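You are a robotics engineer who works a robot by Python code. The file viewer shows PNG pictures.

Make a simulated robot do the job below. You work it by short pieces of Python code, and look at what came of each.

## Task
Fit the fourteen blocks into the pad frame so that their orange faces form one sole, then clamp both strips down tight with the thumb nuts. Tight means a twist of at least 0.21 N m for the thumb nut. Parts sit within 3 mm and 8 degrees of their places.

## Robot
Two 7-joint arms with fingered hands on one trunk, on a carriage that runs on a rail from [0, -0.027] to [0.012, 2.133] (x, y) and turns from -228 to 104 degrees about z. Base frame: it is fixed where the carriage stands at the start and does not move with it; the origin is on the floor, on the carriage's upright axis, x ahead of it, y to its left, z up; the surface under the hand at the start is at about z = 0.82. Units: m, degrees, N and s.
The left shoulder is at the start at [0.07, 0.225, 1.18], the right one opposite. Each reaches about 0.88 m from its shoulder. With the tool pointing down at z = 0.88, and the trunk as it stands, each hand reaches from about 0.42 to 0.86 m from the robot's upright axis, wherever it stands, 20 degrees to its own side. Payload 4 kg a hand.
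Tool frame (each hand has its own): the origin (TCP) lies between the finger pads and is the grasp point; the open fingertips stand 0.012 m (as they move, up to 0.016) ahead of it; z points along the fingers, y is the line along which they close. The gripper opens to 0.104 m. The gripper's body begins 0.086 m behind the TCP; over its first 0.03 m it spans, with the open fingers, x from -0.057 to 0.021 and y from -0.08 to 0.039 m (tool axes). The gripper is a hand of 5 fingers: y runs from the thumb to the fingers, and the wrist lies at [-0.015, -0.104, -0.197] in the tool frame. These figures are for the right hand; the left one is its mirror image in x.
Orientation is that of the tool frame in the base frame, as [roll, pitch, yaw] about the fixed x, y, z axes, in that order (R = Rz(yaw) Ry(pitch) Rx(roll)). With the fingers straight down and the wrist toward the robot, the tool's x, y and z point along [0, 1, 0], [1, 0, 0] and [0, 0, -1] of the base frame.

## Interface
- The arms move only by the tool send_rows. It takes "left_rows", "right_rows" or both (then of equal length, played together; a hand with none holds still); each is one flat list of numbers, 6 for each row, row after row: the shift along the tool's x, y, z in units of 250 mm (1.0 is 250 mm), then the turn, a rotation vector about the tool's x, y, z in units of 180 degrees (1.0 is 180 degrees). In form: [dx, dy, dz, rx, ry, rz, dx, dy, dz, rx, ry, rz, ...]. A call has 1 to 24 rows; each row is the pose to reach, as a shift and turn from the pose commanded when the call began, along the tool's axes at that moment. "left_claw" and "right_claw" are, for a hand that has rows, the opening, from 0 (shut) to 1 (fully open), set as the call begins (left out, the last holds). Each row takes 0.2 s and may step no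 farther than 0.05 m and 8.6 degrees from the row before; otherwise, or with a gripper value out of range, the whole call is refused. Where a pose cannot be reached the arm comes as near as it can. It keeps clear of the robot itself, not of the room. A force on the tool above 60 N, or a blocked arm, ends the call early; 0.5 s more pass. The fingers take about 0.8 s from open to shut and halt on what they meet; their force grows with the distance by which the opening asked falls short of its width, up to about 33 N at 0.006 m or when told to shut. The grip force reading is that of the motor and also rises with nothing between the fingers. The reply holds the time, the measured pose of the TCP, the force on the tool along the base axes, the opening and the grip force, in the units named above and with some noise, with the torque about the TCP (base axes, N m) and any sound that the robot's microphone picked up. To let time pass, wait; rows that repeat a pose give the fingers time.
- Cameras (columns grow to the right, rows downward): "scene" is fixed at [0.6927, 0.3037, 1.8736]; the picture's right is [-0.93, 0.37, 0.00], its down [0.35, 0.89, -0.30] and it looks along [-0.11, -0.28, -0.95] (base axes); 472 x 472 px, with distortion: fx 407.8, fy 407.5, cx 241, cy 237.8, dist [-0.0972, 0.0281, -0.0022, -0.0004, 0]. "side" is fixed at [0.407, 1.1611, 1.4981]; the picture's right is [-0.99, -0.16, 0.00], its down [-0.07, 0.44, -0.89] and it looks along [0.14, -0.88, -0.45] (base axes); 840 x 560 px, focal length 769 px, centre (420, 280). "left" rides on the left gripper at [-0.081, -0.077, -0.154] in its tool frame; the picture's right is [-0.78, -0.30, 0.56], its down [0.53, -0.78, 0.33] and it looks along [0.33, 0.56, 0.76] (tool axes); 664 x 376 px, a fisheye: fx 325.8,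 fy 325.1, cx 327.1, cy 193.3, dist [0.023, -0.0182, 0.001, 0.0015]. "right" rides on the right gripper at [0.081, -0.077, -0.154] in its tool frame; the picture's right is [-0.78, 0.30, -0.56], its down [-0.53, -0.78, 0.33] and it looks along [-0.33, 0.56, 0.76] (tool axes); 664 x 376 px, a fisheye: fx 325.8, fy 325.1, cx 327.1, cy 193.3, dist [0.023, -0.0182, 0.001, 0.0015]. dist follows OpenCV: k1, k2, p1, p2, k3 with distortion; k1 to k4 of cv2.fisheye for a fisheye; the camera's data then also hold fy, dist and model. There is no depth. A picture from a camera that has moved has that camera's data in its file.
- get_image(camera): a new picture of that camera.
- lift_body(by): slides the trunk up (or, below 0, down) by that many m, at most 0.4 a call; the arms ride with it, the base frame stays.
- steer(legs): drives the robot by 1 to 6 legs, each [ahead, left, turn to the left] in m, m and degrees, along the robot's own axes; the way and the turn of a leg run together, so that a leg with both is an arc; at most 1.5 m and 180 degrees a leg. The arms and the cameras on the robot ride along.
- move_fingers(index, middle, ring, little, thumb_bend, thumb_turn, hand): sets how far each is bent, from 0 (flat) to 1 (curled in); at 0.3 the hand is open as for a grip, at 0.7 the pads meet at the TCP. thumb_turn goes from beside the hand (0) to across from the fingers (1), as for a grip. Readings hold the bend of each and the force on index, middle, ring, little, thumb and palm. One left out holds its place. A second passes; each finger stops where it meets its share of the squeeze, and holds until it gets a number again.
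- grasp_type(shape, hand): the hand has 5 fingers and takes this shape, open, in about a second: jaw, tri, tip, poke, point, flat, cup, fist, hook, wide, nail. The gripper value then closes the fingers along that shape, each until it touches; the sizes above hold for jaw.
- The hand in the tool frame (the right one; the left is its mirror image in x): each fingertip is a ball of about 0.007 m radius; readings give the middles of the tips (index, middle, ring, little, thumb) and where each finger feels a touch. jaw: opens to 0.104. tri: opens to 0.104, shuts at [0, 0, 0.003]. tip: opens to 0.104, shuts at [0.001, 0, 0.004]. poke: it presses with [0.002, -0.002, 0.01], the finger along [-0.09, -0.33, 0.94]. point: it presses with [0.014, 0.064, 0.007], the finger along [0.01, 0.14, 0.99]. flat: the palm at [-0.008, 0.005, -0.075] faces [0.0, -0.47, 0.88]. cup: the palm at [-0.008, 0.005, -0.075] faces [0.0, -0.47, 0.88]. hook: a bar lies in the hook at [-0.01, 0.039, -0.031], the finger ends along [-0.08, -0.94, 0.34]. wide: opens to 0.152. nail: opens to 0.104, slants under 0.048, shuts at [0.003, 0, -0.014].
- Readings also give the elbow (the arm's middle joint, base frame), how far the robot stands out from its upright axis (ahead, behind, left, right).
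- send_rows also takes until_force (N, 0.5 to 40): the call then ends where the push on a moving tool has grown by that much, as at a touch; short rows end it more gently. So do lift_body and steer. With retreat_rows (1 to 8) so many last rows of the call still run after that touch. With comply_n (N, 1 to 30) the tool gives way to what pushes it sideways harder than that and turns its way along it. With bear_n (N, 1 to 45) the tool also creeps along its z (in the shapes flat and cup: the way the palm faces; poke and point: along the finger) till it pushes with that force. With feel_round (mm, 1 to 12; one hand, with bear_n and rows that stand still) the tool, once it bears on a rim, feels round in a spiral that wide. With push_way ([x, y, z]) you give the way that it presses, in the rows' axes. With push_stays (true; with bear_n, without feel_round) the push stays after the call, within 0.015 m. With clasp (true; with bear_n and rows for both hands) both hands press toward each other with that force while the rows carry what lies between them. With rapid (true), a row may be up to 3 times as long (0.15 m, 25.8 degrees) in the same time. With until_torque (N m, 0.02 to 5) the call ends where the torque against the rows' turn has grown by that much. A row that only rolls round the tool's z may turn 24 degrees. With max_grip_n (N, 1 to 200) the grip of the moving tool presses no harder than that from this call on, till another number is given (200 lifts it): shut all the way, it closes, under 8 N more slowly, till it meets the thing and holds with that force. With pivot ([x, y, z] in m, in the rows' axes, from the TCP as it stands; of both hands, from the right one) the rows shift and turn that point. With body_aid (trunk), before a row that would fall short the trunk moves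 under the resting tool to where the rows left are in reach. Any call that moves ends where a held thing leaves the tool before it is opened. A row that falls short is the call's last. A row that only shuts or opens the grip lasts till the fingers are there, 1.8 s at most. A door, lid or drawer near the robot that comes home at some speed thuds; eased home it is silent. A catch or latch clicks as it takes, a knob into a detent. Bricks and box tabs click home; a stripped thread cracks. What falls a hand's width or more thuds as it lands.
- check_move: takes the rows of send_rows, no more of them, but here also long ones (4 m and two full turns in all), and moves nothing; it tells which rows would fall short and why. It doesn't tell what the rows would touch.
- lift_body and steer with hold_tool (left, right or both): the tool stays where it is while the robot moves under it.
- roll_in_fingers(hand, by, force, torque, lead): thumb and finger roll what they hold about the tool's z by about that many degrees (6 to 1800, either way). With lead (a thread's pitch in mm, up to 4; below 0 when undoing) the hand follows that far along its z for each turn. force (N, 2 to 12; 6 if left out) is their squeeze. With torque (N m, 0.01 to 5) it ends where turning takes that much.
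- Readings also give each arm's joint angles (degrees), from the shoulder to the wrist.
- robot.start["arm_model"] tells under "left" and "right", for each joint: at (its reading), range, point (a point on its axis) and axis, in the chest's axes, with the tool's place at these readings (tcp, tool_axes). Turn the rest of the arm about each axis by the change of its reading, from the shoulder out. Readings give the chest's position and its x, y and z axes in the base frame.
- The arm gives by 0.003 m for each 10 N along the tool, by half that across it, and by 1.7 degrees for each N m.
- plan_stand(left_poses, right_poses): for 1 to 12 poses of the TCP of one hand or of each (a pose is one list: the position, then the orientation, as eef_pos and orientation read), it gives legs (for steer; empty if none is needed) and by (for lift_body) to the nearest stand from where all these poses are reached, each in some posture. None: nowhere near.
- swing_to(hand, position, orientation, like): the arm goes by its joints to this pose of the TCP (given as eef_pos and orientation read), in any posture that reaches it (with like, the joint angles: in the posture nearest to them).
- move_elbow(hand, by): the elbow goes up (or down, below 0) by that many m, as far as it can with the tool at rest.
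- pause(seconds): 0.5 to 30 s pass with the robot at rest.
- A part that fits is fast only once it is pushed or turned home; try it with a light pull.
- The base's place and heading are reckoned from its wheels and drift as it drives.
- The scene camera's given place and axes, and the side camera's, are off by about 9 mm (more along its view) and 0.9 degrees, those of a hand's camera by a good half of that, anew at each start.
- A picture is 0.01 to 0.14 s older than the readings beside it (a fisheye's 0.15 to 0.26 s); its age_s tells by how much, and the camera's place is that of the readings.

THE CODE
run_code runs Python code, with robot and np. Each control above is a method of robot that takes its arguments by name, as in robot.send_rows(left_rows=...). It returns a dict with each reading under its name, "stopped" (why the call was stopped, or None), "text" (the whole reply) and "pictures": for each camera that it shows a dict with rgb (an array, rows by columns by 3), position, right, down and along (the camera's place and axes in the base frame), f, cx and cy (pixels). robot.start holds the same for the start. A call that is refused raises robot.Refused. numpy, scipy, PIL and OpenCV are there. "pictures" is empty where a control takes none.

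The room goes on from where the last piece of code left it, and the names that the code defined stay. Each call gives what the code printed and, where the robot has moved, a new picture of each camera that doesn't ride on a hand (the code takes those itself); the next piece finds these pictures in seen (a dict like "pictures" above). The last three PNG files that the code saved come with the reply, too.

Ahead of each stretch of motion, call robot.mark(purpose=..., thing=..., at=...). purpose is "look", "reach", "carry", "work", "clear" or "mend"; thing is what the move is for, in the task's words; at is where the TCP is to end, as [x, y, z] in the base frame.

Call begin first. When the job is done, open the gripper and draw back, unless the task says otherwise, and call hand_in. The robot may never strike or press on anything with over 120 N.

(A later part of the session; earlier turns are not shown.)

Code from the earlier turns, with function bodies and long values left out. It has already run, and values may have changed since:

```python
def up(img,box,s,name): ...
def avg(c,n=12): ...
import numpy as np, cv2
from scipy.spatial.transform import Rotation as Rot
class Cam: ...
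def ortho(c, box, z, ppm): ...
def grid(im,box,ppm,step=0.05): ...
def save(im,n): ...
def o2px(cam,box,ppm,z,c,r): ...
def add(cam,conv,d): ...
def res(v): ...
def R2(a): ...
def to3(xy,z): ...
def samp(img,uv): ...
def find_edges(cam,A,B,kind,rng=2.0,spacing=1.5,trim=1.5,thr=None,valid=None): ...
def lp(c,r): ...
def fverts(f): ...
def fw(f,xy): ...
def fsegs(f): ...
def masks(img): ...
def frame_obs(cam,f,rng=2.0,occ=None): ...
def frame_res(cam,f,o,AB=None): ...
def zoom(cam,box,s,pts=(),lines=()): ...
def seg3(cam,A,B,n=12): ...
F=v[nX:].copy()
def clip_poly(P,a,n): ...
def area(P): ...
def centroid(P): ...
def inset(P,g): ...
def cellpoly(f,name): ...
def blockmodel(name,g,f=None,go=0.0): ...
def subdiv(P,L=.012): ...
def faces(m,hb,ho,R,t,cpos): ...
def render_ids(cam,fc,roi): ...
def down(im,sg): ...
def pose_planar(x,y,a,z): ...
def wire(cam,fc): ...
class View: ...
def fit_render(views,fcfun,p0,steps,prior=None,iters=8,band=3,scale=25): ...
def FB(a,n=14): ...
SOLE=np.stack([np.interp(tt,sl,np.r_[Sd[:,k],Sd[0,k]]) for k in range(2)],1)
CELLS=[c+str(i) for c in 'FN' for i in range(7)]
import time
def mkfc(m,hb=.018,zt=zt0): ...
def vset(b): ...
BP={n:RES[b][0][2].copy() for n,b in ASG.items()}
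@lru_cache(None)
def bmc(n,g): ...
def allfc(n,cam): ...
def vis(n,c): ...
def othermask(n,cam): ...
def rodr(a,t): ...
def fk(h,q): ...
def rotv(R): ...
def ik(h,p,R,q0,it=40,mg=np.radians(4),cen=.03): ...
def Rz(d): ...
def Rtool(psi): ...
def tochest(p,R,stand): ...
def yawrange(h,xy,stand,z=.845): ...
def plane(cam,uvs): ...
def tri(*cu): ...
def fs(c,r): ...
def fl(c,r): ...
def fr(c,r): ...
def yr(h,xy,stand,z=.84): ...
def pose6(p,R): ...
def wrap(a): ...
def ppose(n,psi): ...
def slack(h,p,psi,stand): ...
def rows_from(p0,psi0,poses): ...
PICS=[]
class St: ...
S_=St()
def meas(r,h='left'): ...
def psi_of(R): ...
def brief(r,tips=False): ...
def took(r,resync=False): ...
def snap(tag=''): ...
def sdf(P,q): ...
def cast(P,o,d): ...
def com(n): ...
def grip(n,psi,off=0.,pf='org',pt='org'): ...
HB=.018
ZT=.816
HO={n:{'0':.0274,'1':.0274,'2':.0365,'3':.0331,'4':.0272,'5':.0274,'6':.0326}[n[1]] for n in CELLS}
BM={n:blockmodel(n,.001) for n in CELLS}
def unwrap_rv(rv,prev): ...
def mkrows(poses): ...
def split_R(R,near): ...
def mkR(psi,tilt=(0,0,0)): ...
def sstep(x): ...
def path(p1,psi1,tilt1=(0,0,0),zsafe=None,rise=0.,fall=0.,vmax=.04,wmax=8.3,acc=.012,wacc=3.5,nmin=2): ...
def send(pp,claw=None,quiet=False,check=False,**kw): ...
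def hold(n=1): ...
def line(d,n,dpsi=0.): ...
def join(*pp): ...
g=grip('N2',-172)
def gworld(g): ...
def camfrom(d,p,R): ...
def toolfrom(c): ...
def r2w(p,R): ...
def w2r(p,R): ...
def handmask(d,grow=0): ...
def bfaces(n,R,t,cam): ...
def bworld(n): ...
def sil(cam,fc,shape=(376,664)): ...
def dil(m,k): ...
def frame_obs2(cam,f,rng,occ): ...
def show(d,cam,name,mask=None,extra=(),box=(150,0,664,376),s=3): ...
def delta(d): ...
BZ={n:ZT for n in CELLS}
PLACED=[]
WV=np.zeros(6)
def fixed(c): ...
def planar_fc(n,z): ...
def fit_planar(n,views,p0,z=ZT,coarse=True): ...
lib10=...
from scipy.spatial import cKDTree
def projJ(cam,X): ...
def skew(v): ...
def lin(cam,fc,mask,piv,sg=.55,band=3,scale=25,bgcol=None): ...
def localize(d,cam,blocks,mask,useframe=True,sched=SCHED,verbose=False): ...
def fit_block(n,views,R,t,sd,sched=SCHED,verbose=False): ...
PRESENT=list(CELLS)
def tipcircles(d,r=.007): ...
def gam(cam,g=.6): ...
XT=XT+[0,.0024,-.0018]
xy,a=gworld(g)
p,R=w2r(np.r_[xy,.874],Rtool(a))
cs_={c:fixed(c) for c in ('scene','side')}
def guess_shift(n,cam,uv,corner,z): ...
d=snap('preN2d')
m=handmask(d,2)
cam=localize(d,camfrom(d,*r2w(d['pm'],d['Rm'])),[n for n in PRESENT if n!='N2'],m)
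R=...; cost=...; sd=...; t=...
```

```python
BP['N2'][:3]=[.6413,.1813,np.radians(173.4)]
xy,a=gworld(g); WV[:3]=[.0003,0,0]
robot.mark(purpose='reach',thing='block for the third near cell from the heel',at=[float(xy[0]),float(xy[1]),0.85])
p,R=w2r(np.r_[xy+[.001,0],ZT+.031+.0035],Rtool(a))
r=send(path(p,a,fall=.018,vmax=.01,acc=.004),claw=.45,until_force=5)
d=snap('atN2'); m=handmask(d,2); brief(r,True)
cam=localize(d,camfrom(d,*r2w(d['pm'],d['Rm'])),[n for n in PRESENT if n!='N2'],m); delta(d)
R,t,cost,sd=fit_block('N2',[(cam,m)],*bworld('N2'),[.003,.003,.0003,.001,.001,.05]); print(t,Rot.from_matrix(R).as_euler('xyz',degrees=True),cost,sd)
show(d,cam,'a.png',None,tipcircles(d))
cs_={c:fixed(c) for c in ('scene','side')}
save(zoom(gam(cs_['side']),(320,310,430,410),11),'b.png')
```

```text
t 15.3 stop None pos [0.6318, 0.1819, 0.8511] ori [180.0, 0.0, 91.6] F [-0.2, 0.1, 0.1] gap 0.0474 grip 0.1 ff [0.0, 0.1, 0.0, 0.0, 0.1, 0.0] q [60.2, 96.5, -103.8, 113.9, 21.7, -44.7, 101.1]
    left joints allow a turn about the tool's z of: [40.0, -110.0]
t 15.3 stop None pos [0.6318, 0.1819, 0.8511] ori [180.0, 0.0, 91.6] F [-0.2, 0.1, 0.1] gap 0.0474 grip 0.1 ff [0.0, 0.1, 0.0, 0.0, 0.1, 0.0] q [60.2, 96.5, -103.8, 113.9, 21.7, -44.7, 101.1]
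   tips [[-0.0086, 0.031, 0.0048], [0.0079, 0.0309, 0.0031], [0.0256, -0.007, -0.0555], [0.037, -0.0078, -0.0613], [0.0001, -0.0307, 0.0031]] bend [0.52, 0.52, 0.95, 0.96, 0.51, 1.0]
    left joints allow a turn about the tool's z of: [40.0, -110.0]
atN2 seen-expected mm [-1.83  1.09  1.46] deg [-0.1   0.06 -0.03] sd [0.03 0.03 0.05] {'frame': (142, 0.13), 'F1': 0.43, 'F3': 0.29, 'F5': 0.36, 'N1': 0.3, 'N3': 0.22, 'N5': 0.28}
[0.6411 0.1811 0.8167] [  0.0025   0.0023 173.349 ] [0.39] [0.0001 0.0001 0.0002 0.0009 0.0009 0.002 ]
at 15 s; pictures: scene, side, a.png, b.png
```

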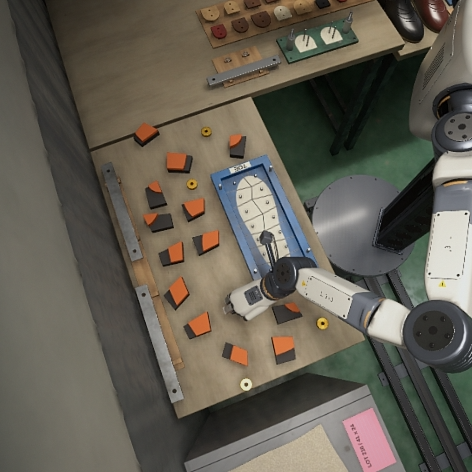

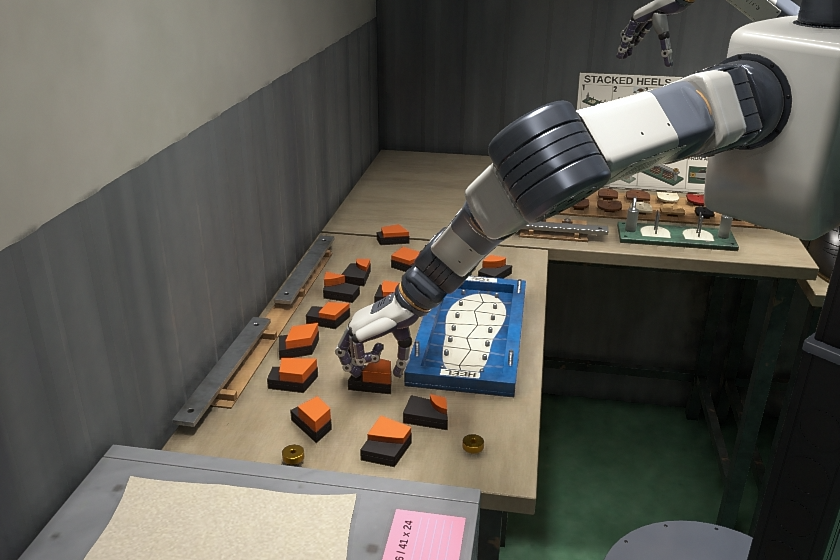

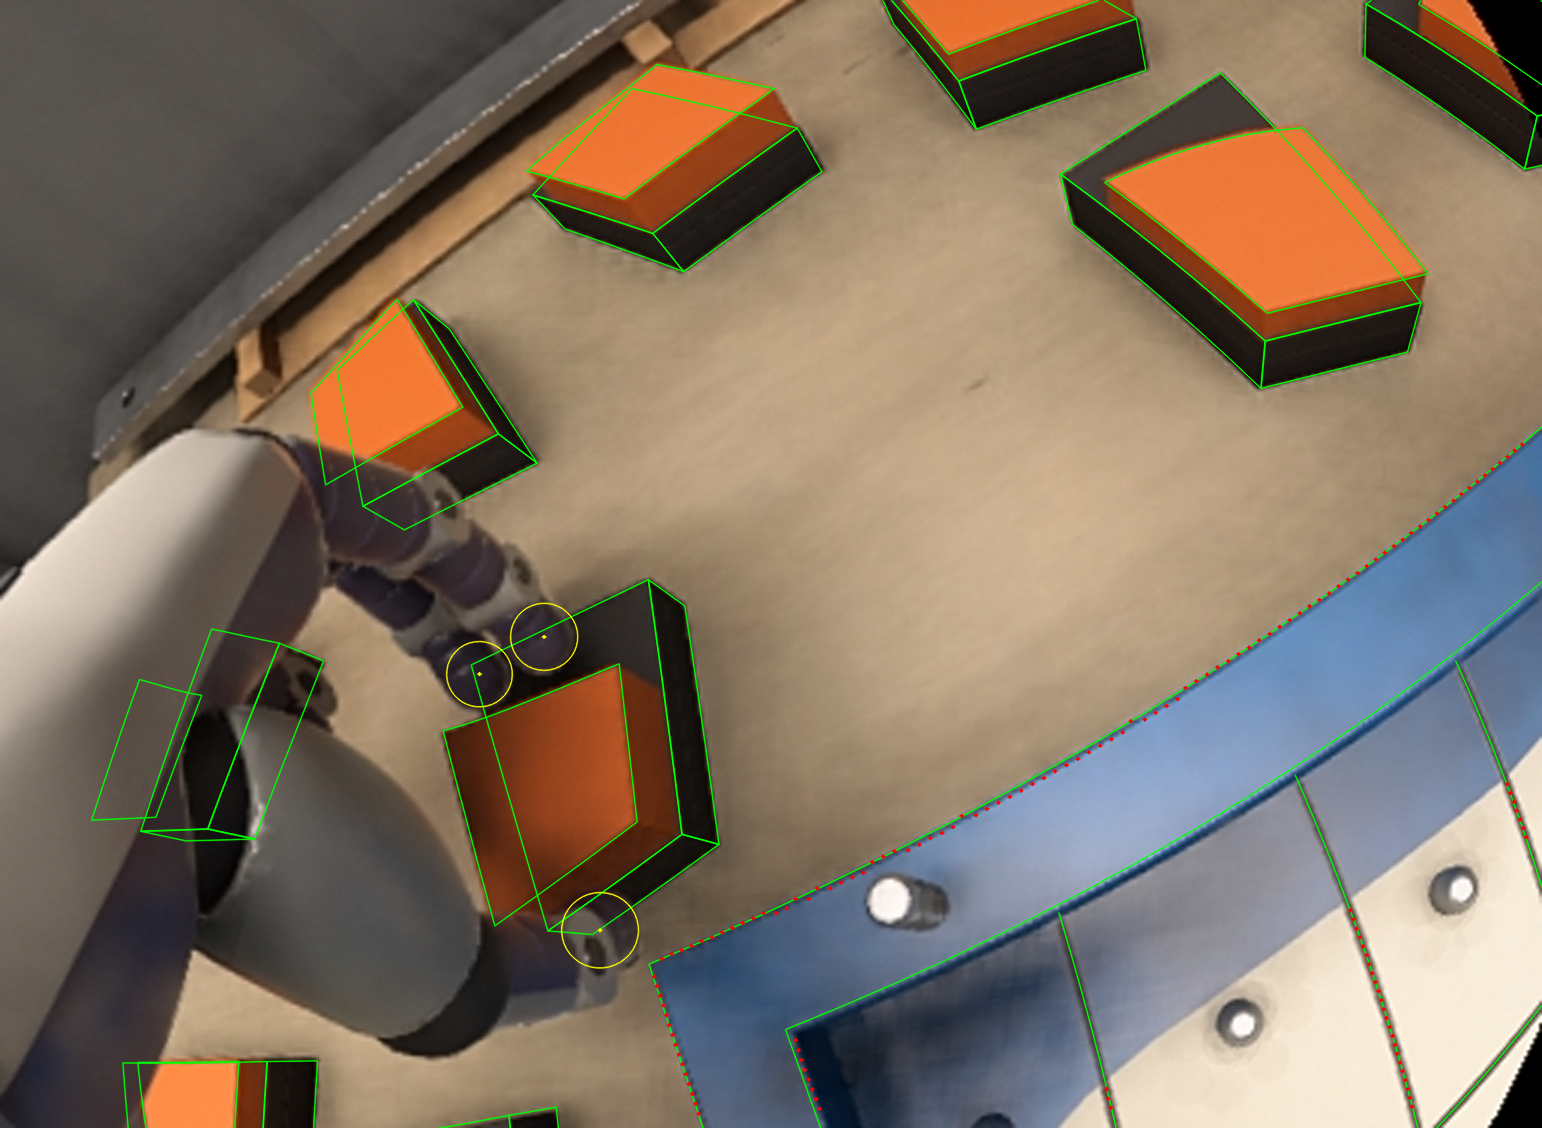

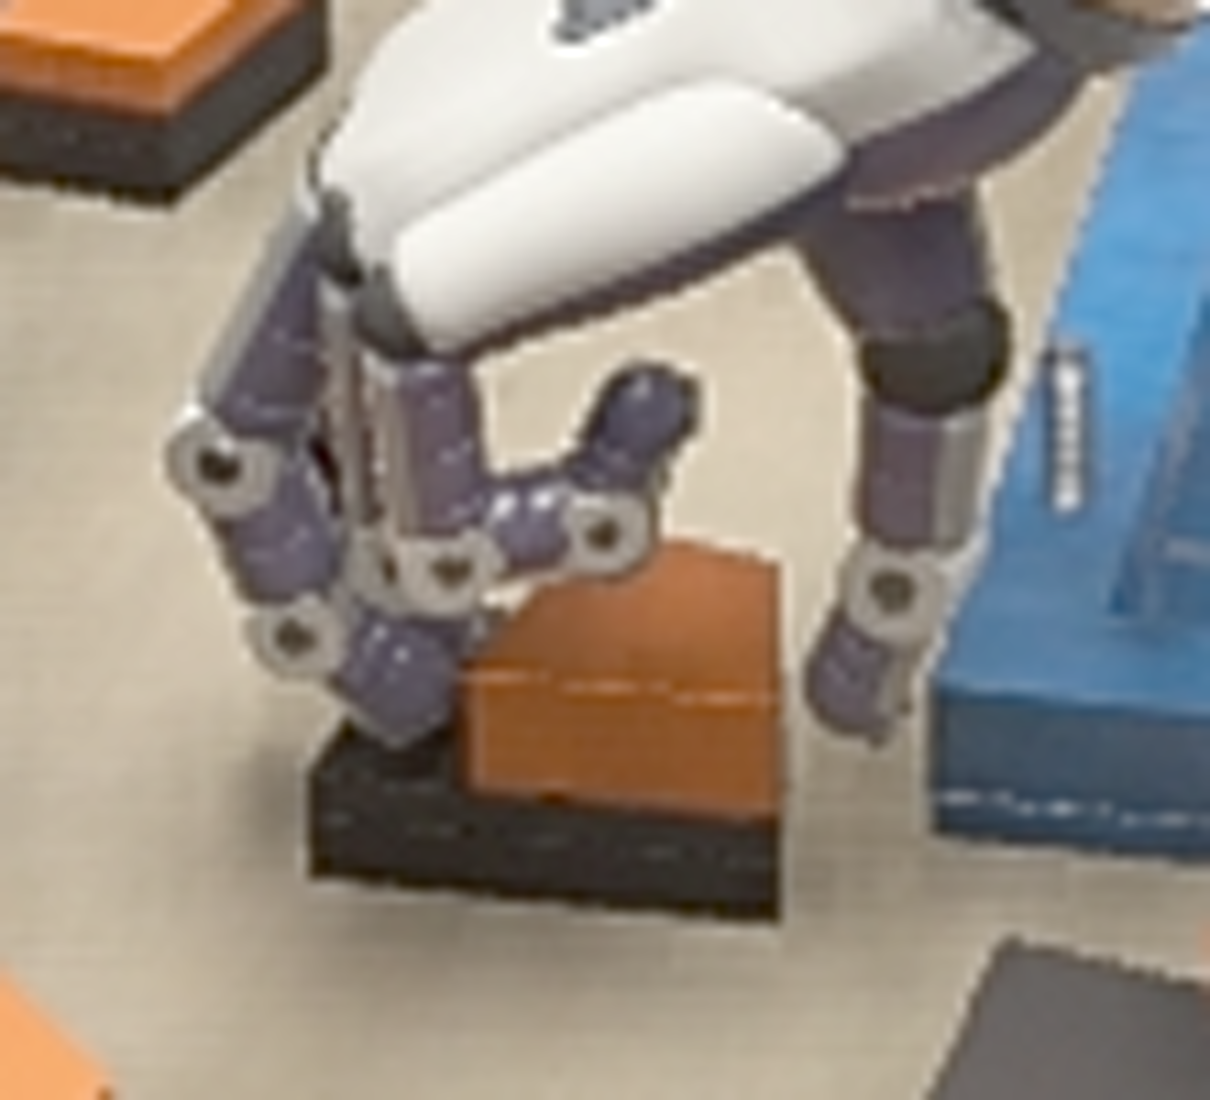

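```python
r=send(line([0,0,-.0012],1),claw=0,max_grip_n=12); brief(r,True); print(r['text'])
d=snap('gripN2'); m=handmask(d,2)
cam=localize(d,camfrom(d,*r2w(d['pm'],d['Rm'])),[n for n in PRESENT if n!='N2'],m); delta(d)
R,t,cost,sd=fit_block('N2',[(cam,m)],*bworld('N2'),[.003,.003,.002,.03,.03,.05]); print(t,Rot.from_matrix(R).as_euler('xyz',degrees=True),cost,sd)
show(d,cam,'a.png',None,tipcircles(d)); print(S_.p)
```

```text
t 16.0 stop None pos [0.632, 0.183, 0.8507] ori [180.0, -0.1, 91.6] F [-0.6, 0.4, 0.4] gap 0.0361 grip 0.2 ff [0.2, 0.8, 0.1, 0.0, 0.5, 0.0] q [60.1, 96.4, -103.9, 113.8, 21.5, -44.7, 101.3]
    left joints allow a turn about the tool's z of: [40.0, -110.0]
t 16.0 stop None pos [0.632, 0.183, 0.8507] ori [180.0, -0.1, 91.6] F [-0.6, 0.4, 0.4] gap 0.0361 grip 0.2 ff [0.2, 0.8, 0.1, 0.0, 0.5, 0.0] q [60.1, 96.4, -103.9, 113.8, 21.5, -44.7, 101.3]
   tips [[-0.009, 0.0215, 0.004], [0.0083, 0.0237, 0.0033], [0.0256, -0.007, -0.0555], [0.037, -0.0078, -0.0613], [0.0002, -0.027, 0.0031]] bend [0.58, 0.57, 0.95, 0.96, 0.55, 1.0]
    left joints allow a turn about the tool's z of: [40.0, -110.0]
clock: 16.0
left_eef_pos: [0.632, 0.183, 0.8507]
left_orientation: [180.0, -0.1, 91.6]
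left_contact_force: [-0.6, 0.4, 0.4]
left_moment: [-0.01, -0.01, -0.02]
left_finger_gap: 0.0361
left_grasp_force: 0.2
left_shape: tri
left_bend: [0.58, 0.57, 0.95, 0.96, 0.55, 1.0]
left_finger forces: [0.2, 0.8, 0.1, 0.0, 0.5, 0.0]
left_fingertips: [[-0.009, 0.0215, 0.004], [0.0083, 0.0237, 0.0033], [0.0256, -0.007, -0.0555], [0.037, -0.0078, -0.0613], [0.0002, -0.027, 0.0031]]
left_touch: [-, [0.0103, 0.0183, 0.0045], -, -, [0.0013, -0.0201, 0.0027]]
left_joint angles: [60.1, 96.4, -103.9, 113.8, 21.5, -44.7, 101.3]
left_elbow: [0.4038, 0.3995, 1.2614]
right_eef_pos: [0.2061, -0.5898, 1.1945]
right_orientation: [180.0, 0.0, 49.9]
right_contact_force: [-0.7, -0.4, 0.5]
right_moment: [0.0, -0.05, -0.02]
right_finger_gap: 0.1036
right_grasp_force: 0.0
right_shape: jaw
right_bend: [0.3, 0.3, 0.3, 0.3, 0.3, 0.97]
right_finger forces: [0.0, 0.0, 0.1, 0.0, 0.0, 0.0]
right_fingertips: [[0.0058, 0.0578, 0.0029], [-0.011, 0.0593, 0.0034], [-0.0277, 0.0584, -0.0003], [-0.043, 0.0568, -0.0192], [0.0003, -0.0588, 0.0022]]
right_joint angles: [72.4, 61.9, -42.5, 112.0, -112.3, 95.1, -141.1]
right_elbow: [-0.1506, -0.5499, 1.2176]
left joints allow a turn about the tool's z of: [40.0, -110.0]
trunk travel left (down, up): [-0.754, 0.186]
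robot x, y, heading: [-0.0023, 0.0013, -40.1]
stands out: [0.614, 1.602, 1.889, 0.598]
chest position: [-0.0005, -0.0009, 1.256]
chest axes: [[0.7651, -0.6439, 0.0001], [0.6439, 0.7651, 0.0001], [-0.0002, 0.0, 1.0]]
gripN2 seen-expected mm [-2.2  -0.32 -0.94] deg [-0.23  0.08  0.02] sd [0.03 0.03 0.05] {'frame': (142, 0.11), 'F1': 0.46, 'F3': 0.32, 'F5': 0.37, 'N1': 0.31, 'N3': 0.24, 'N5': 0.3}
[0.6406 0.1808 0.8177] [  0.0004  -0.1398 173.3925] [0.26] [0.0001 0.0001 0.0003 0.0029 0.0029 0.0023]
[0.6304 0.1824 0.8493]
at 16 s; pictures: scene, side, a.png
```

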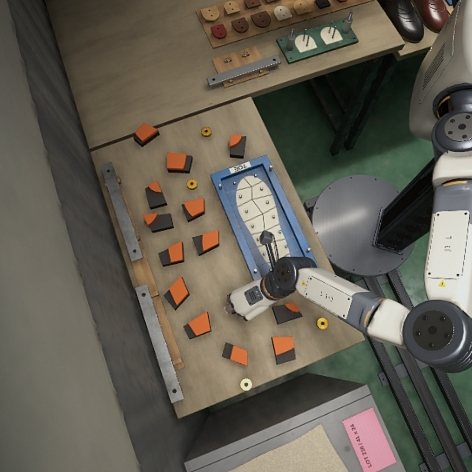

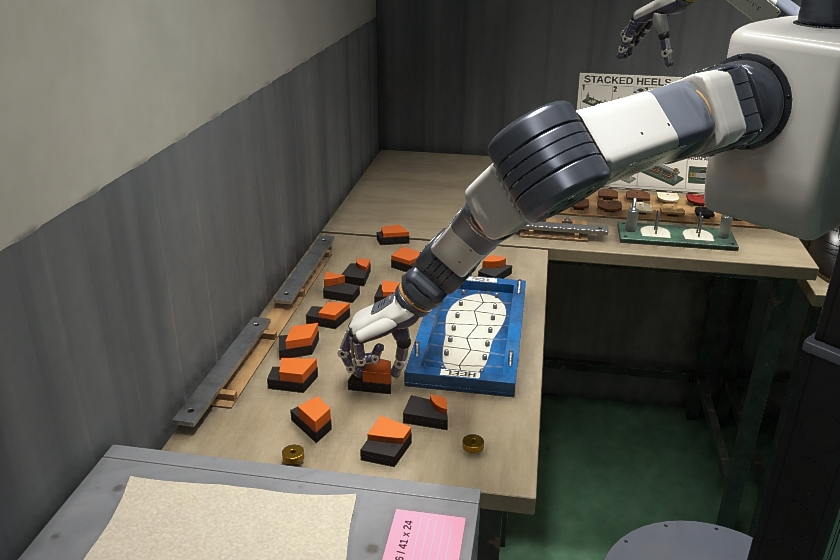

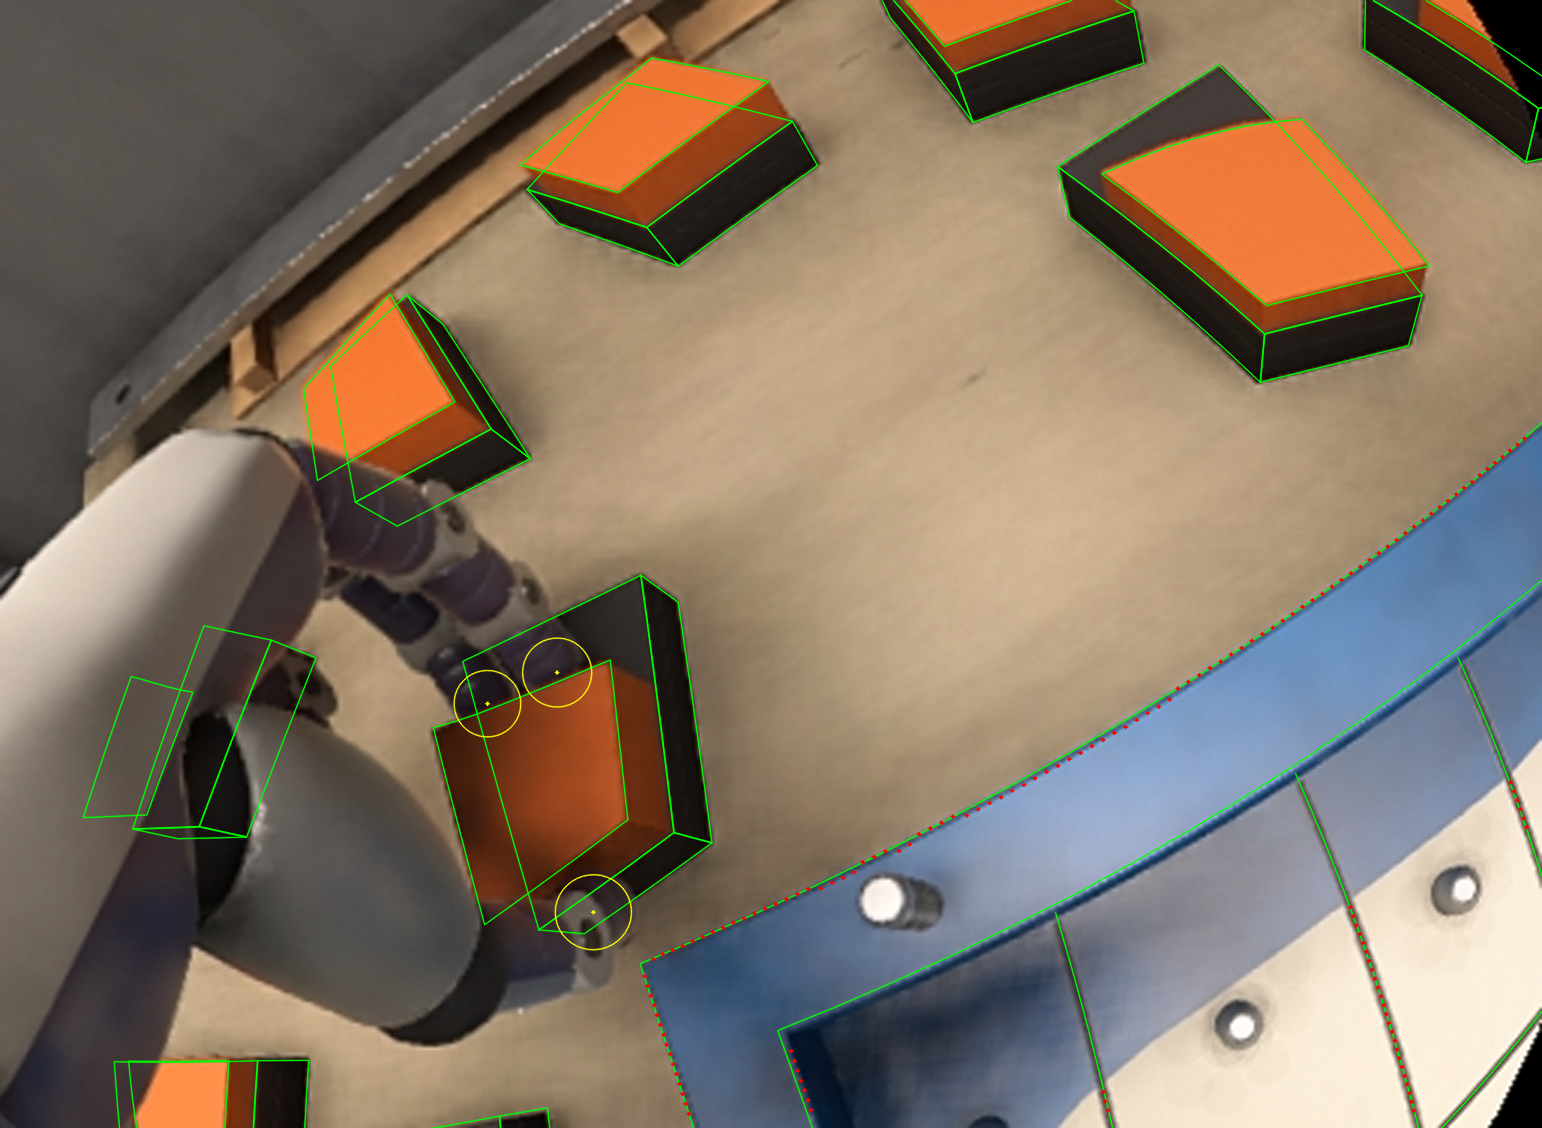

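```python
r=send(hold(1),claw=0,max_grip_n=12); brief(r,True); print([l for l in r['text'].split('\n') if 'touch' in l])
d=snap('grip2N2')
def delta(d):
    pw,Rw=toolfrom(d['loc']); pe,Re=r2w(d['pc'],d['Rc'])
    print(d['tag'],'seen-cmd mm',((pw-pe)*1000).round(2),'deg',np.degrees(rotv(Rw@Re.T)).round(2),'meas-cmd',((d['pm']-d['pc'])*1000).round(1),'sd',(d['sd'][:3]*1000).round(2),d['cost'])
m=handmask(d,2)
cam=localize(d,camfrom(d,*r2w(d['pc'],d['Rc'])),[n for n in PRESENT if n!='N2'],m); delta(d)
R,t,cost,sd=fit_block('N2',[(cam,m)],*bworld('N2'),[.003,.003,.002,.03,.03,.05]); print(t,Rot.from_matrix(R).as_euler('xyz',degrees=True),cost,sd)
pw,Rw=toolfrom(cam); HR,Ht=Rw.T@R,Rw.T@(t-pw); print(Ht)
if r['left_grasp_force']>6:
    ZF=F[3]-.0003
    def cellpose(n): return Rz(np.degrees(F[2])),np.r_[fw(F,BM[n]['c']),ZF]
    Rb,tb=cellpose('N2'); psi=g['psi']; Rt=Rtool(psi); pt=tb+[0,0,.040]-Rt@Ht
    robot.mark(purpose='carry',thing='block for the third near cell from the heel',at=[float(x) for x in pt-[0,0,.04]])
    p,R=w2r(pt,Rt); pp=path(p,psi,zsafe=.916); print(len(pp[0]))
    PRESENT.remove('N2')
    r=send(pp,check=True)
    d=snap('hovN2'); up(d['cam'].img,(0,0,664,376),2,'a.png'); brief(r,True)
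```

```text
t 16.8 stop None pos [0.6325, 0.183, 0.8505] ori [180.0, -0.1, 91.6] F [0.5, -0.6, 1.5] gap 0.0321 grip 9.1 ff [3.9, 3.1, 0.0, 0.0, 7.2, 0.1] q [60.1, 96.3, -103.8, 113.7, 21.6, -44.6, 101.3]
    left joints allow a turn about the tool's z of: [40.0, -110.0]
t 16.8 stop None pos [0.6325, 0.183, 0.8505] ori [180.0, -0.1, 91.6] F [0.5, -0.6, 1.5] gap 0.0321 grip 9.1 ff [3.9, 3.1, 0.0, 0.0, 7.2, 0.1] q [60.1, 96.3, -103.8, 113.7, 21.6, -44.6, 101.3]
   tips [[-0.0087, 0.0177, 0.0035], [0.0082, 0.0223, 0.0043], [0.0255, -0.0076, -0.0582], [0.0355, -0.0079, -0.0638], [-0.0005, -0.0284, 0.0024]] bend [0.61, 0.59, 0.97, 0.98, 0.55, 1.0]
    left joints allow a turn about the tool's z of: [40.0, -110.0]
['left_touch: [[-0.0075, 0.0131, 0.0039], [0.0087, 0.0167, 0.0038], -, -, [0.0009, -0.0217, 0.0029]]']
grip2N2 seen-cmd mm [-0.31  0.32  0.47] deg [-0.12  0.06  0.21] meas-cmd [2.1 0.6 1.2] sd [0.03 0.03 0.05] {'frame': (140, 0.13), 'F1': 0.42, 'F3': 0.27, 'F5': 0.33, 'N1': 0.28, 'N3': 0.2, 'N5': 0.24}
[0.639  0.1809 0.8178] [ -0.0306  -0.3276 172.5165] [0.23] [0.0002 0.0001 0.0004 0.003  0.0031 0.0024]
[-0.002   0.0085  0.0319]
26
t 23.0 stop None pos [0.4847, 0.0464, 0.8973] ori [-179.8, -0.1, -82.1] F [0.1, -0.1, -0.8] gap 0.0309 grip 12.0 ff [5.8, 5.2, 0.0, 0.0, 11.0, 0.1] q [56.6, 76.5, -80.4, 105.5, 112.6, -80.5, -110.9]
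    left joints allow a turn about the tool's z of: [100.0, -80.0]
t 23.0 stop None pos [0.4847, 0.0464, 0.8973] ori [-179.8, -0.1, -82.1] F [0.1, -0.1, -0.8] gap 0.0309 grip 12.0 ff [5.8, 5.2, 0.0, 0.0, 11.0, 0.1] q [56.6, 76.5, -80.4, 105.5, 112.6, -80.5, -110.9]
   tips [[-0.0087, 0.0177, 0.0035], [0.0088, 0.0222, 0.0029], [0.0247, -0.0045, -0.0648], [0.037, -0.0048, -0.0699], [-0.0004, -0.0267, 0.0029]] bend [0.62, 0.59, 1.0, 1.0, 0.55, 1.0]
    left joints allow a turn about the tool's z of: [100.0, -80.0]
at 23 s; pictures: scene, side, a.png
```

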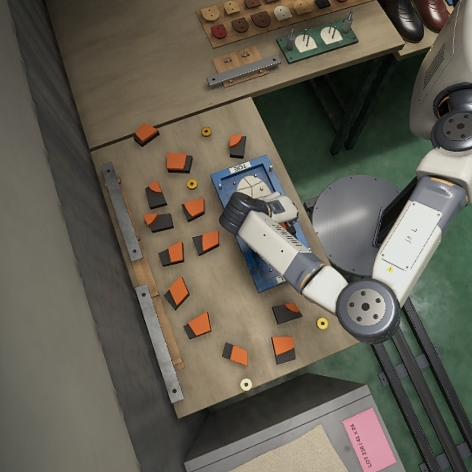

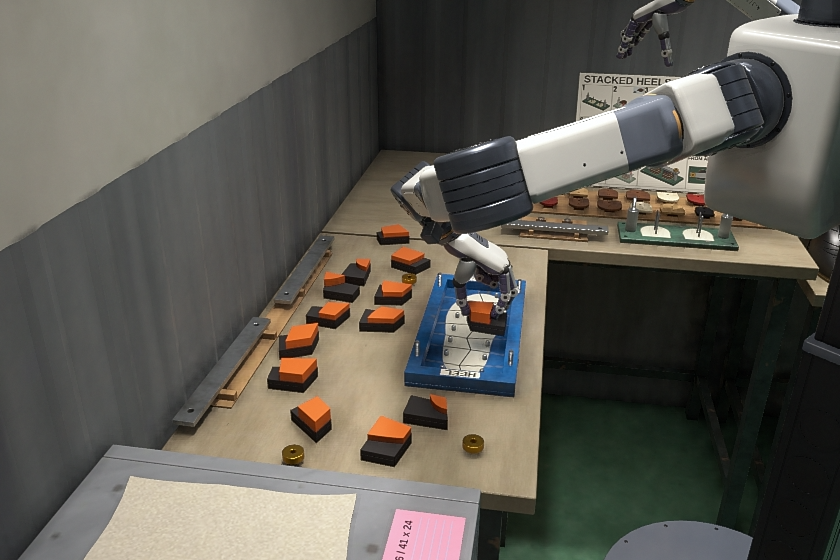

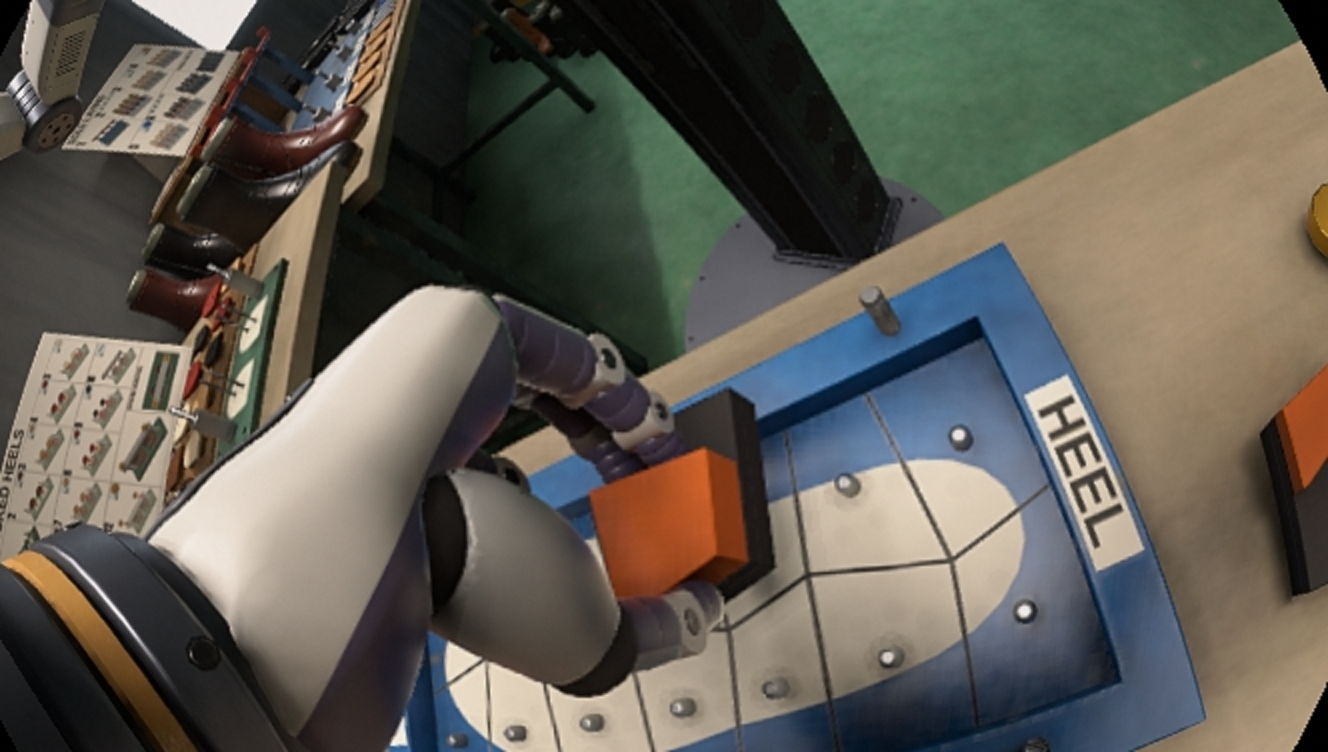

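```python
src=lib10.split('def lin(')[1].split('SCHED=')[0]
src='def lin('+src.replace('bgcol=None','extra=None').replace("Jp=np.concatenate([Ju,-Ju@skew(E-piv)],-1)[j]","Jp=np.concatenate([Ju,-Ju@skew(E-piv)]+([Ju@extra(E)] if extra is not None else []),-1)[j]")
exec(src); open('lib10b.py','w').write(src)
lib11=r'''
def sidetype(n):
    P=cellpoly(F,n); T=[]
    for i in range(4):
        a,b=P[i],P[(i+1)%4]
        T.append(1 if min(abs(a[0]),abs(b[0]))>.05 else 2 if min(abs(a[1]),abs(b[1]))>.14 else 0)
    return T
def mkblock(n):
    P=cellpoly(F,n); c=P.mean(0); Q=inset(P,np.array([GG[t] for t in sidetype(n)])+DG[n][:4])
    E=np.roll(SOLE,-1,0)-np.roll(SOLE,1,0); N=np.stack([E[:,1],-E[:,0]],1); N/=np.linalg.norm(N,axis=1,keepdims=True)
    O=SOLE-N*(GG[3]+DG[n][4])
    for i in range(4):
        e=Q[(i+1)%4]-Q[i]; O=clip_poly(O,Q[i],np.array([-e[1],e[0]]))
    return dict(name=n,c=c,base=Q-c,org=O-c)
def shapeJ(n,R,t):
    "columns: 4 sides inward, arc inward, HB, HO"
    m=BM[n]; Q=m['base']; E_=np.roll(Q,-1,0)-Q; E_/=np.linalg.norm(E_,axis=1,keepdims=True); N=np.stack([-E_[:,1],E_[:,0]],1)
    So=SOLE-m['c']; Es=np.roll(So,-1,0)-np.roll(So,1,0); Ns=np.stack([-Es[:,1],Es[:,0]],1); Ns/=np.linalg.norm(Ns,axis=1,keepdims=True); tree=cKDTree(So)
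    def f(E):
        L=(E-t)@R; D=np.zeros((len(E),3,7)); on=np.abs(((L[:,None,:2]-Q)*N).sum(-1))<2e-5
        for k in range(len(E)):
            i=np.where(on[k])[0]
            if len(i)==1: D[k,:2,i[0]]=N[i[0]]
            elif len(i)==2: D[k,:2,i]=np.linalg.inv(N[i]).T
        arc=~on.any(1); D[arc,:2,4]=Ns[tree.query(L[arc,:2])[1]]
        D[np.abs(L[:,2]-HB)<1e-5,2,5]=1; D[np.abs(L[:,2]-HO[n])<1e-5,2,6]=1
        return R@D
    return f
def bundle(pics,iters=5,verbose=True):
    "pics: dicts with loc, world (name -> pose key), mask"
    global HB,ZT,F,BM
    keys=sorted({k for d in pics for k in d['world'].values()}); ix={}; N=0
    def alloc(k,m):
        nonlocal N; ix[k]=np.arange(N,N+m); N+=m
    for i in range(len(pics)): alloc(i,6)
    for k in keys: alloc(k,3)
    for n in CELLS: alloc(('dg',n),5); alloc(('ho',n),1)
    alloc('GG',4); alloc('HB',1); alloc('ZT',1); alloc('ZF',1); alloc('F',34)
    tot=np.zeros(N); sd=np.full(N,1.)
    for k in keys: sd[ix[k]]=[.0008,.0008,.02]
    for n in CELLS: sd[ix['dg',n]]=.00012; sd[ix['ho',n]]=.0006; tot[ix['dg',n]]=DG[n]
    sd[ix['GG']]=.0006; sd[ix['HB']]=.0004; sd[ix['ZT']]=.0005; sd[ix['ZF']]=.0006
    sd[ix['F']]=np.r_[1e-5,1e-5,1e-5,1e-5,.0005,.0005,.0005,.0005,np.full(26,.00015)]; tot[ix['F']][8:]=0
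    for it in range(iters):
        Hs=np.diag(1/sd**2); g=tot/sd**2; cs=[]; fr=[]; AB=fsegs(F)
        for i,d in enumerate(pics):
            cam=d['loc']; piv=toolfrom(cam)[0]; mask=d['mask']
            PO={n:pose_planar(*POSE[k][:3],ZF if k[1]=='in' else ZT) for n,k in d['world'].items()}
            FC={n:bfaces(n,*PO[n],cam) for n in PO}; sils={n:sil(cam,FC[n]) for n in PO}; ssum=sum(sils.values()) if sils else np.zeros(mask.shape,np.uint8)
            free=mask&~dil(ssum>0,3); occ=lambda X,uv: free[np.clip(uv[:,1].round().astype(int),0,375),np.clip(uv[:,0].round().astype(int),0,663)]
            o=frame_obs2(cam,F,2.,occ)
            if len(o):
                r=frame_res(cam,F,o,AB)/.5; w=1/(1+r**2); fr.append(np.median(np.abs(r))*.5)
                J=[(frame_res(mvcam(cam,np.eye(6)[k]*1e-5,piv),F,o,AB)/.5-r)/1e-5 for k in range(6)]+[(frame_res(cam,F+np.eye(34)[k]*1e-5,o)/.5-r)/1e-5 for k in range(34)]
                J=np.array(J).T; idx=np.r_[ix[i],ix['F']]; Hs[np.ix_(idx,idx)]+=(J*w[:,None]).T@J; g[idx]+=(J*w[:,None]).T@r
            for n,k in d['world'].items():
                if k[1]=='in' or (sils[n].astype(bool)&mask).sum()<600: continue
                R,t=PO[n]; L=lin(cam,FC[n],mask&~dil((ssum-sils[n])>0,2),piv,extra=shapeJ(n,R,t))
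                if L is None or L[2]>.8: continue
                cs.append(L[2]); T=np.zeros((13,N)); T[:6,ix[i]]=-np.eye(6)
                T[0,ix[k][0]]=1; T[1,ix[k][1]]=1; T[5,ix[k][2]]=1; T[:3,ix[k][2]]=np.cross([0,0,1],piv-t); T[2,ix['ZT']]=1
                for s_,ty in enumerate(sidetype(n)+[3]): T[6+s_,ix['GG'][ty]]=1; T[6+s_,ix['dg',n][s_]]=1
                T[11,ix['HB']]=1; T[12,ix['ho',n]]=1
                Hs+=T.T@L[0]@T; g+=T.T@L[1]
        dv=-np.linalg.solve(Hs,g); tot+=dv
        for i,d in enumerate(pics): d['loc']=mvcam(d['loc'],dv[ix[i]],toolfrom(d['loc'])[0])
        for k in keys: POSE[k][:3]+=dv[ix[k]]
        for n in CELLS: DG[n]+=dv[ix['dg',n]]; HO[n]+=dv[ix['ho',n]][0]
        GG[:]+=dv[ix['GG']]; HB+=dv[ix['HB']][0]; ZT+=dv[ix['ZT']][0]; F=F+dv[ix['F']]
        BM={n:mkblock(n) for n in CELLS}
        if verbose: print(it,'cost %.3f frame %.3f'%(np.mean(cs),np.mean(fr)),'GG',(GG*1000).round(2),'HB %.2f ZT %.4f'%(HB*1000,ZT),F[3:8])
    for n in CELLS: BZ[n]=ZF if n in PLACED else ZT
def mvcam(cam,v,piv):
    c=cam.copy(); Q=Rot.from_rotvec(v[3:]).as_matrix(); c.pos=piv+Q@(cam.pos-piv)+v[:3]; c.R=Q@cam.R; return c
def heldmask(d,n,grow=4):
    c0=camfrom(d,np.zeros(3),np.eye(3)); return ~dil(sil(c0,bfaces(n,HR,Ht,c0))>0,grow)
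'''
open('lib11.py','w').write(lib11); exec(lib11)
GG=np.array([.001,.001,.001,0.]); DG={n:np.zeros(5) for n in CELLS}
POSE={(n,'lie'):BP[n] for n in CELLS}   # shared arrays
d=PICS[-1]; m=handmask(d,2)&heldmask(d,'N2',6)
cam=localize(d,camfrom(d,*r2w(d['pc'],d['Rc'])),PRESENT,m); delta(d); d['mask']=m; d['world']={n:(n,'lie') for n in PRESENT}
byt={d['tag']:d for d in PICS}
for tag in ('preN2b','preN2d','atN2','gripN2'):
    e=byt[tag]; e['mask']=handmask(e,3); e['world']={n:(n,'lie') for n in CELLS}
byt['preN2b']['mask'][225:325,300:392]=False; del byt['preN2b']['world']['N2']
BAP=[byt[t] for t in ('preN2b','preN2d','atN2','gripN2','hovN2')]
F0_=F.copy(); t0=time.time(); bundle(BAP,8); print(time.time()-t0)
print({n:round(HO[n]*1000,2) for n in CELLS}); print(((F-F0_)*1000).round(2)); print({n:(DG[n]*1000).round(2) for n in CELLS if np.abs(DG[n]).max()>0})
for e in BAP: delta(e)
```

```text
hovN2 seen-cmd mm [ 2.59  5.05 -1.57] deg [ 0.08 -0.84 -0.08] meas-cmd [1.9 0.  1.9] sd [0.19 0.08 0.1 ] {'frame': (276, 0.28), 'F0': 0.17}
0 cost 0.300 frame 0.263 GG [ 0.95  0.8   1.36 -0.05] HB 18.29 ZT 0.8153 [0.8238 0.8431 0.0632 0.1546 0.0211]
1 cost 0.296 frame 0.157 GG [0.89 0.43 0.75 0.02] HB 18.54 ZT 0.8149 [0.8238 0.8434 0.063  0.1543 0.0212]
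2 cost 0.252 frame 0.166 GG [0.86 0.16 0.47 0.06] HB 18.63 ZT 0.8147 [0.8238 0.8435 0.0629 0.1542 0.0212]
3 cost 0.231 frame 0.183 GG [0.85 0.01 0.33 0.08] HB 18.63 ZT 0.8146 [0.8238 0.8436 0.0629 0.1542 0.0212]
4 cost 0.231 frame 0.194 GG [ 0.84 -0.06  0.25  0.08] HB 18.62 ZT 0.8146 [0.8238 0.8436 0.0629 0.1542 0.0212]
5 cost 0.229 frame 0.202 GG [ 0.84 -0.1   0.19  0.09] HB 18.61 ZT 0.8146 [0.8238 0.8437 0.0629 0.1542 0.0212]
6 cost 0.228 frame 0.202 GG [ 0.84 -0.12  0.14  0.09] HB 18.60 ZT 0.8145 [0.8238 0.8437 0.0629 0.1542 0.0212]
7 cost 0.224 frame 0.203 GG [ 0.84 -0.13  0.16  0.1 ] HB 18.60 ZT 0.8145 [0.8238 0.8437 0.0629 0.1542 0.0212]
7.0721211433410645
{'F0': np.float64(28.38), 'F1': np.float64(28.14), 'F2': np.float64(36.5), 'F3': np.float64(34.11), 'F4': np.float64(27.2), 'F5': np.float64(28.49), 'F6': np.float64(32.72), 'N0': np.float64(27.97), 'N1': np.float64(28.0), 'N2': np.float64(36.96), 'N3': np.float64(33.25), 'N4': np.float64(27.2), 'N5': np.float64(28.21), 'N6': np.float64(32.6)}
[ 0.   -0.   -0.   -0.    1.81 -1.01 -1.61  0.52  0.05 -0.06  0.03  0.05  0.    0.    0.04  0.02  0.05 -0.01 -0.02 -0.02 -0.03  0.07  0.04 -0.01  0.01 -0.02
 -0.03  0.02  0.01  0.03  0.    0.    0.    0.  ]
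{'F0': array([ 0.09, -0.03,  0.07,  0.  , -0.01]), 'F1': array([0.04, 0.03, 0.01, 0.  , 0.03]), 'F3': array([ 0.08, -0.05,  0.07, -0.01, -0.04]), 'F5': array([ 0.4 ,  0.2 ,  0.43,  0.01, -0.2 ]), 'F6': array([ 0.01, -0.12, -0.02, -0.08,  0.06]), 'N0': array([ 0.04,  0.07,  0.  ,  0.09, -0.  ]), 'N1': array([ 0.04, -0.11, -0.02, -0.34,  0.07]), 'N2': array([-0.31, -0.07, -0.04, -0.11, -0.08]), 'N3': array([-0.11,  0.02, -0.18, -0.08, -0.08]), 'N5': array([-0.26,  0.02,  0.09,  0.06,  0.25])}
preN2b seen-cmd mm [-0.88  1.02 -1.03] deg [-0.22 -0.   -0.06] meas-cmd [-0.8  0.1  0. ] sd [0.05 0.04 0.09] {'frame': (110, 0.56), 'F3': 0.29, 'F5': 0.44, 'F6': 0.23, 'N0': 0.23, 'N1': 0.27, 'N3': 0.31, 'N5': 0.34}
preN2d seen-cmd mm [ 0.69 -0.02 -0.49] deg [-0.05  0.11  0.02] meas-cmd [ 0.8  0.9 -0.1] sd [0.04 0.04 0.05] {'frame': (141, 0.24), 'F1': 0.43, 'F3': 0.19, 'F5': 0.32, 'F6': 0.16, 'N1': 0.27, 'N3': 0.21, 'N5': 0.33}
atN2 seen-cmd mm [-0.61  0.62  1.83] deg [0.01 0.22 0.25] meas-cmd [ 1.4 -0.5  0.6] sd [0.03 0.03 0.05] {'frame': (142, 0.13), 'F1': 0.43, 'F3': 0.29, 'F5': 0.36, 'N1': 0.3, 'N3': 0.22, 'N5': 0.28}
gripN2 seen-cmd mm [-0.75  0.3   0.19] deg [-0.03  0.24  0.29] meas-cmd [1.6 0.6 1.4] sd [0.03 0.03 0.05] {'frame': (142, 0.11), 'F1': 0.46, 'F3': 0.32, 'F5': 0.37, 'N1': 0.31, 'N3': 0.24, 'N5': 0.3}
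hovN2 seen-cmd mm [ 2.56  4.54 -1.59] deg [ 0.28 -0.99  0.15] meas-cmd [1.9 0.  1.9] sd [0.19 0.08 0.1 ] {'frame': (276, 0.28), 'F0': 0.17}
at 23 s; pictures: none, as the robot has not moved
```

```python
d=byt['hovN2']; show(d,d['loc'],'a.png',d['mask'],box=(200,100,664,376),s=3)
e=frame_res(d['loc'],F,d['fo'])
for i in np.unique(d['fo'][:,0]): k=d['fo'][:,0]==i; print(int(i),k.sum(),e[k].mean().round(2),e[k].std().round(2),end=' | ')
save(zoom(gam(d['cam'],.7),(400,110,630,376),6),'b.png')
```

```text
0 12 0.06 0.12 | 1 21 -0.05 0.12 | 2 7 0.09 0.03 | 6 3 0.37 0.04 | 7 11 -0.02 0.07 | 8 15 0.0 0.05 | 9 17 0.02 0.11 | 10 11 -0.08 0.08 | 11 14 -0.09 0.09 | 13 8 -0.15 0.1 | 15 7 -0.08 0.13 | 17 9 0.21 0.16 | 19 6 -0.08 0.04 | 21 34 0.02 0.19 | 22 74 0.15 0.55 | 25 27 0.02 0.08 |
at 23 s; pictures: a.png, b.png
```

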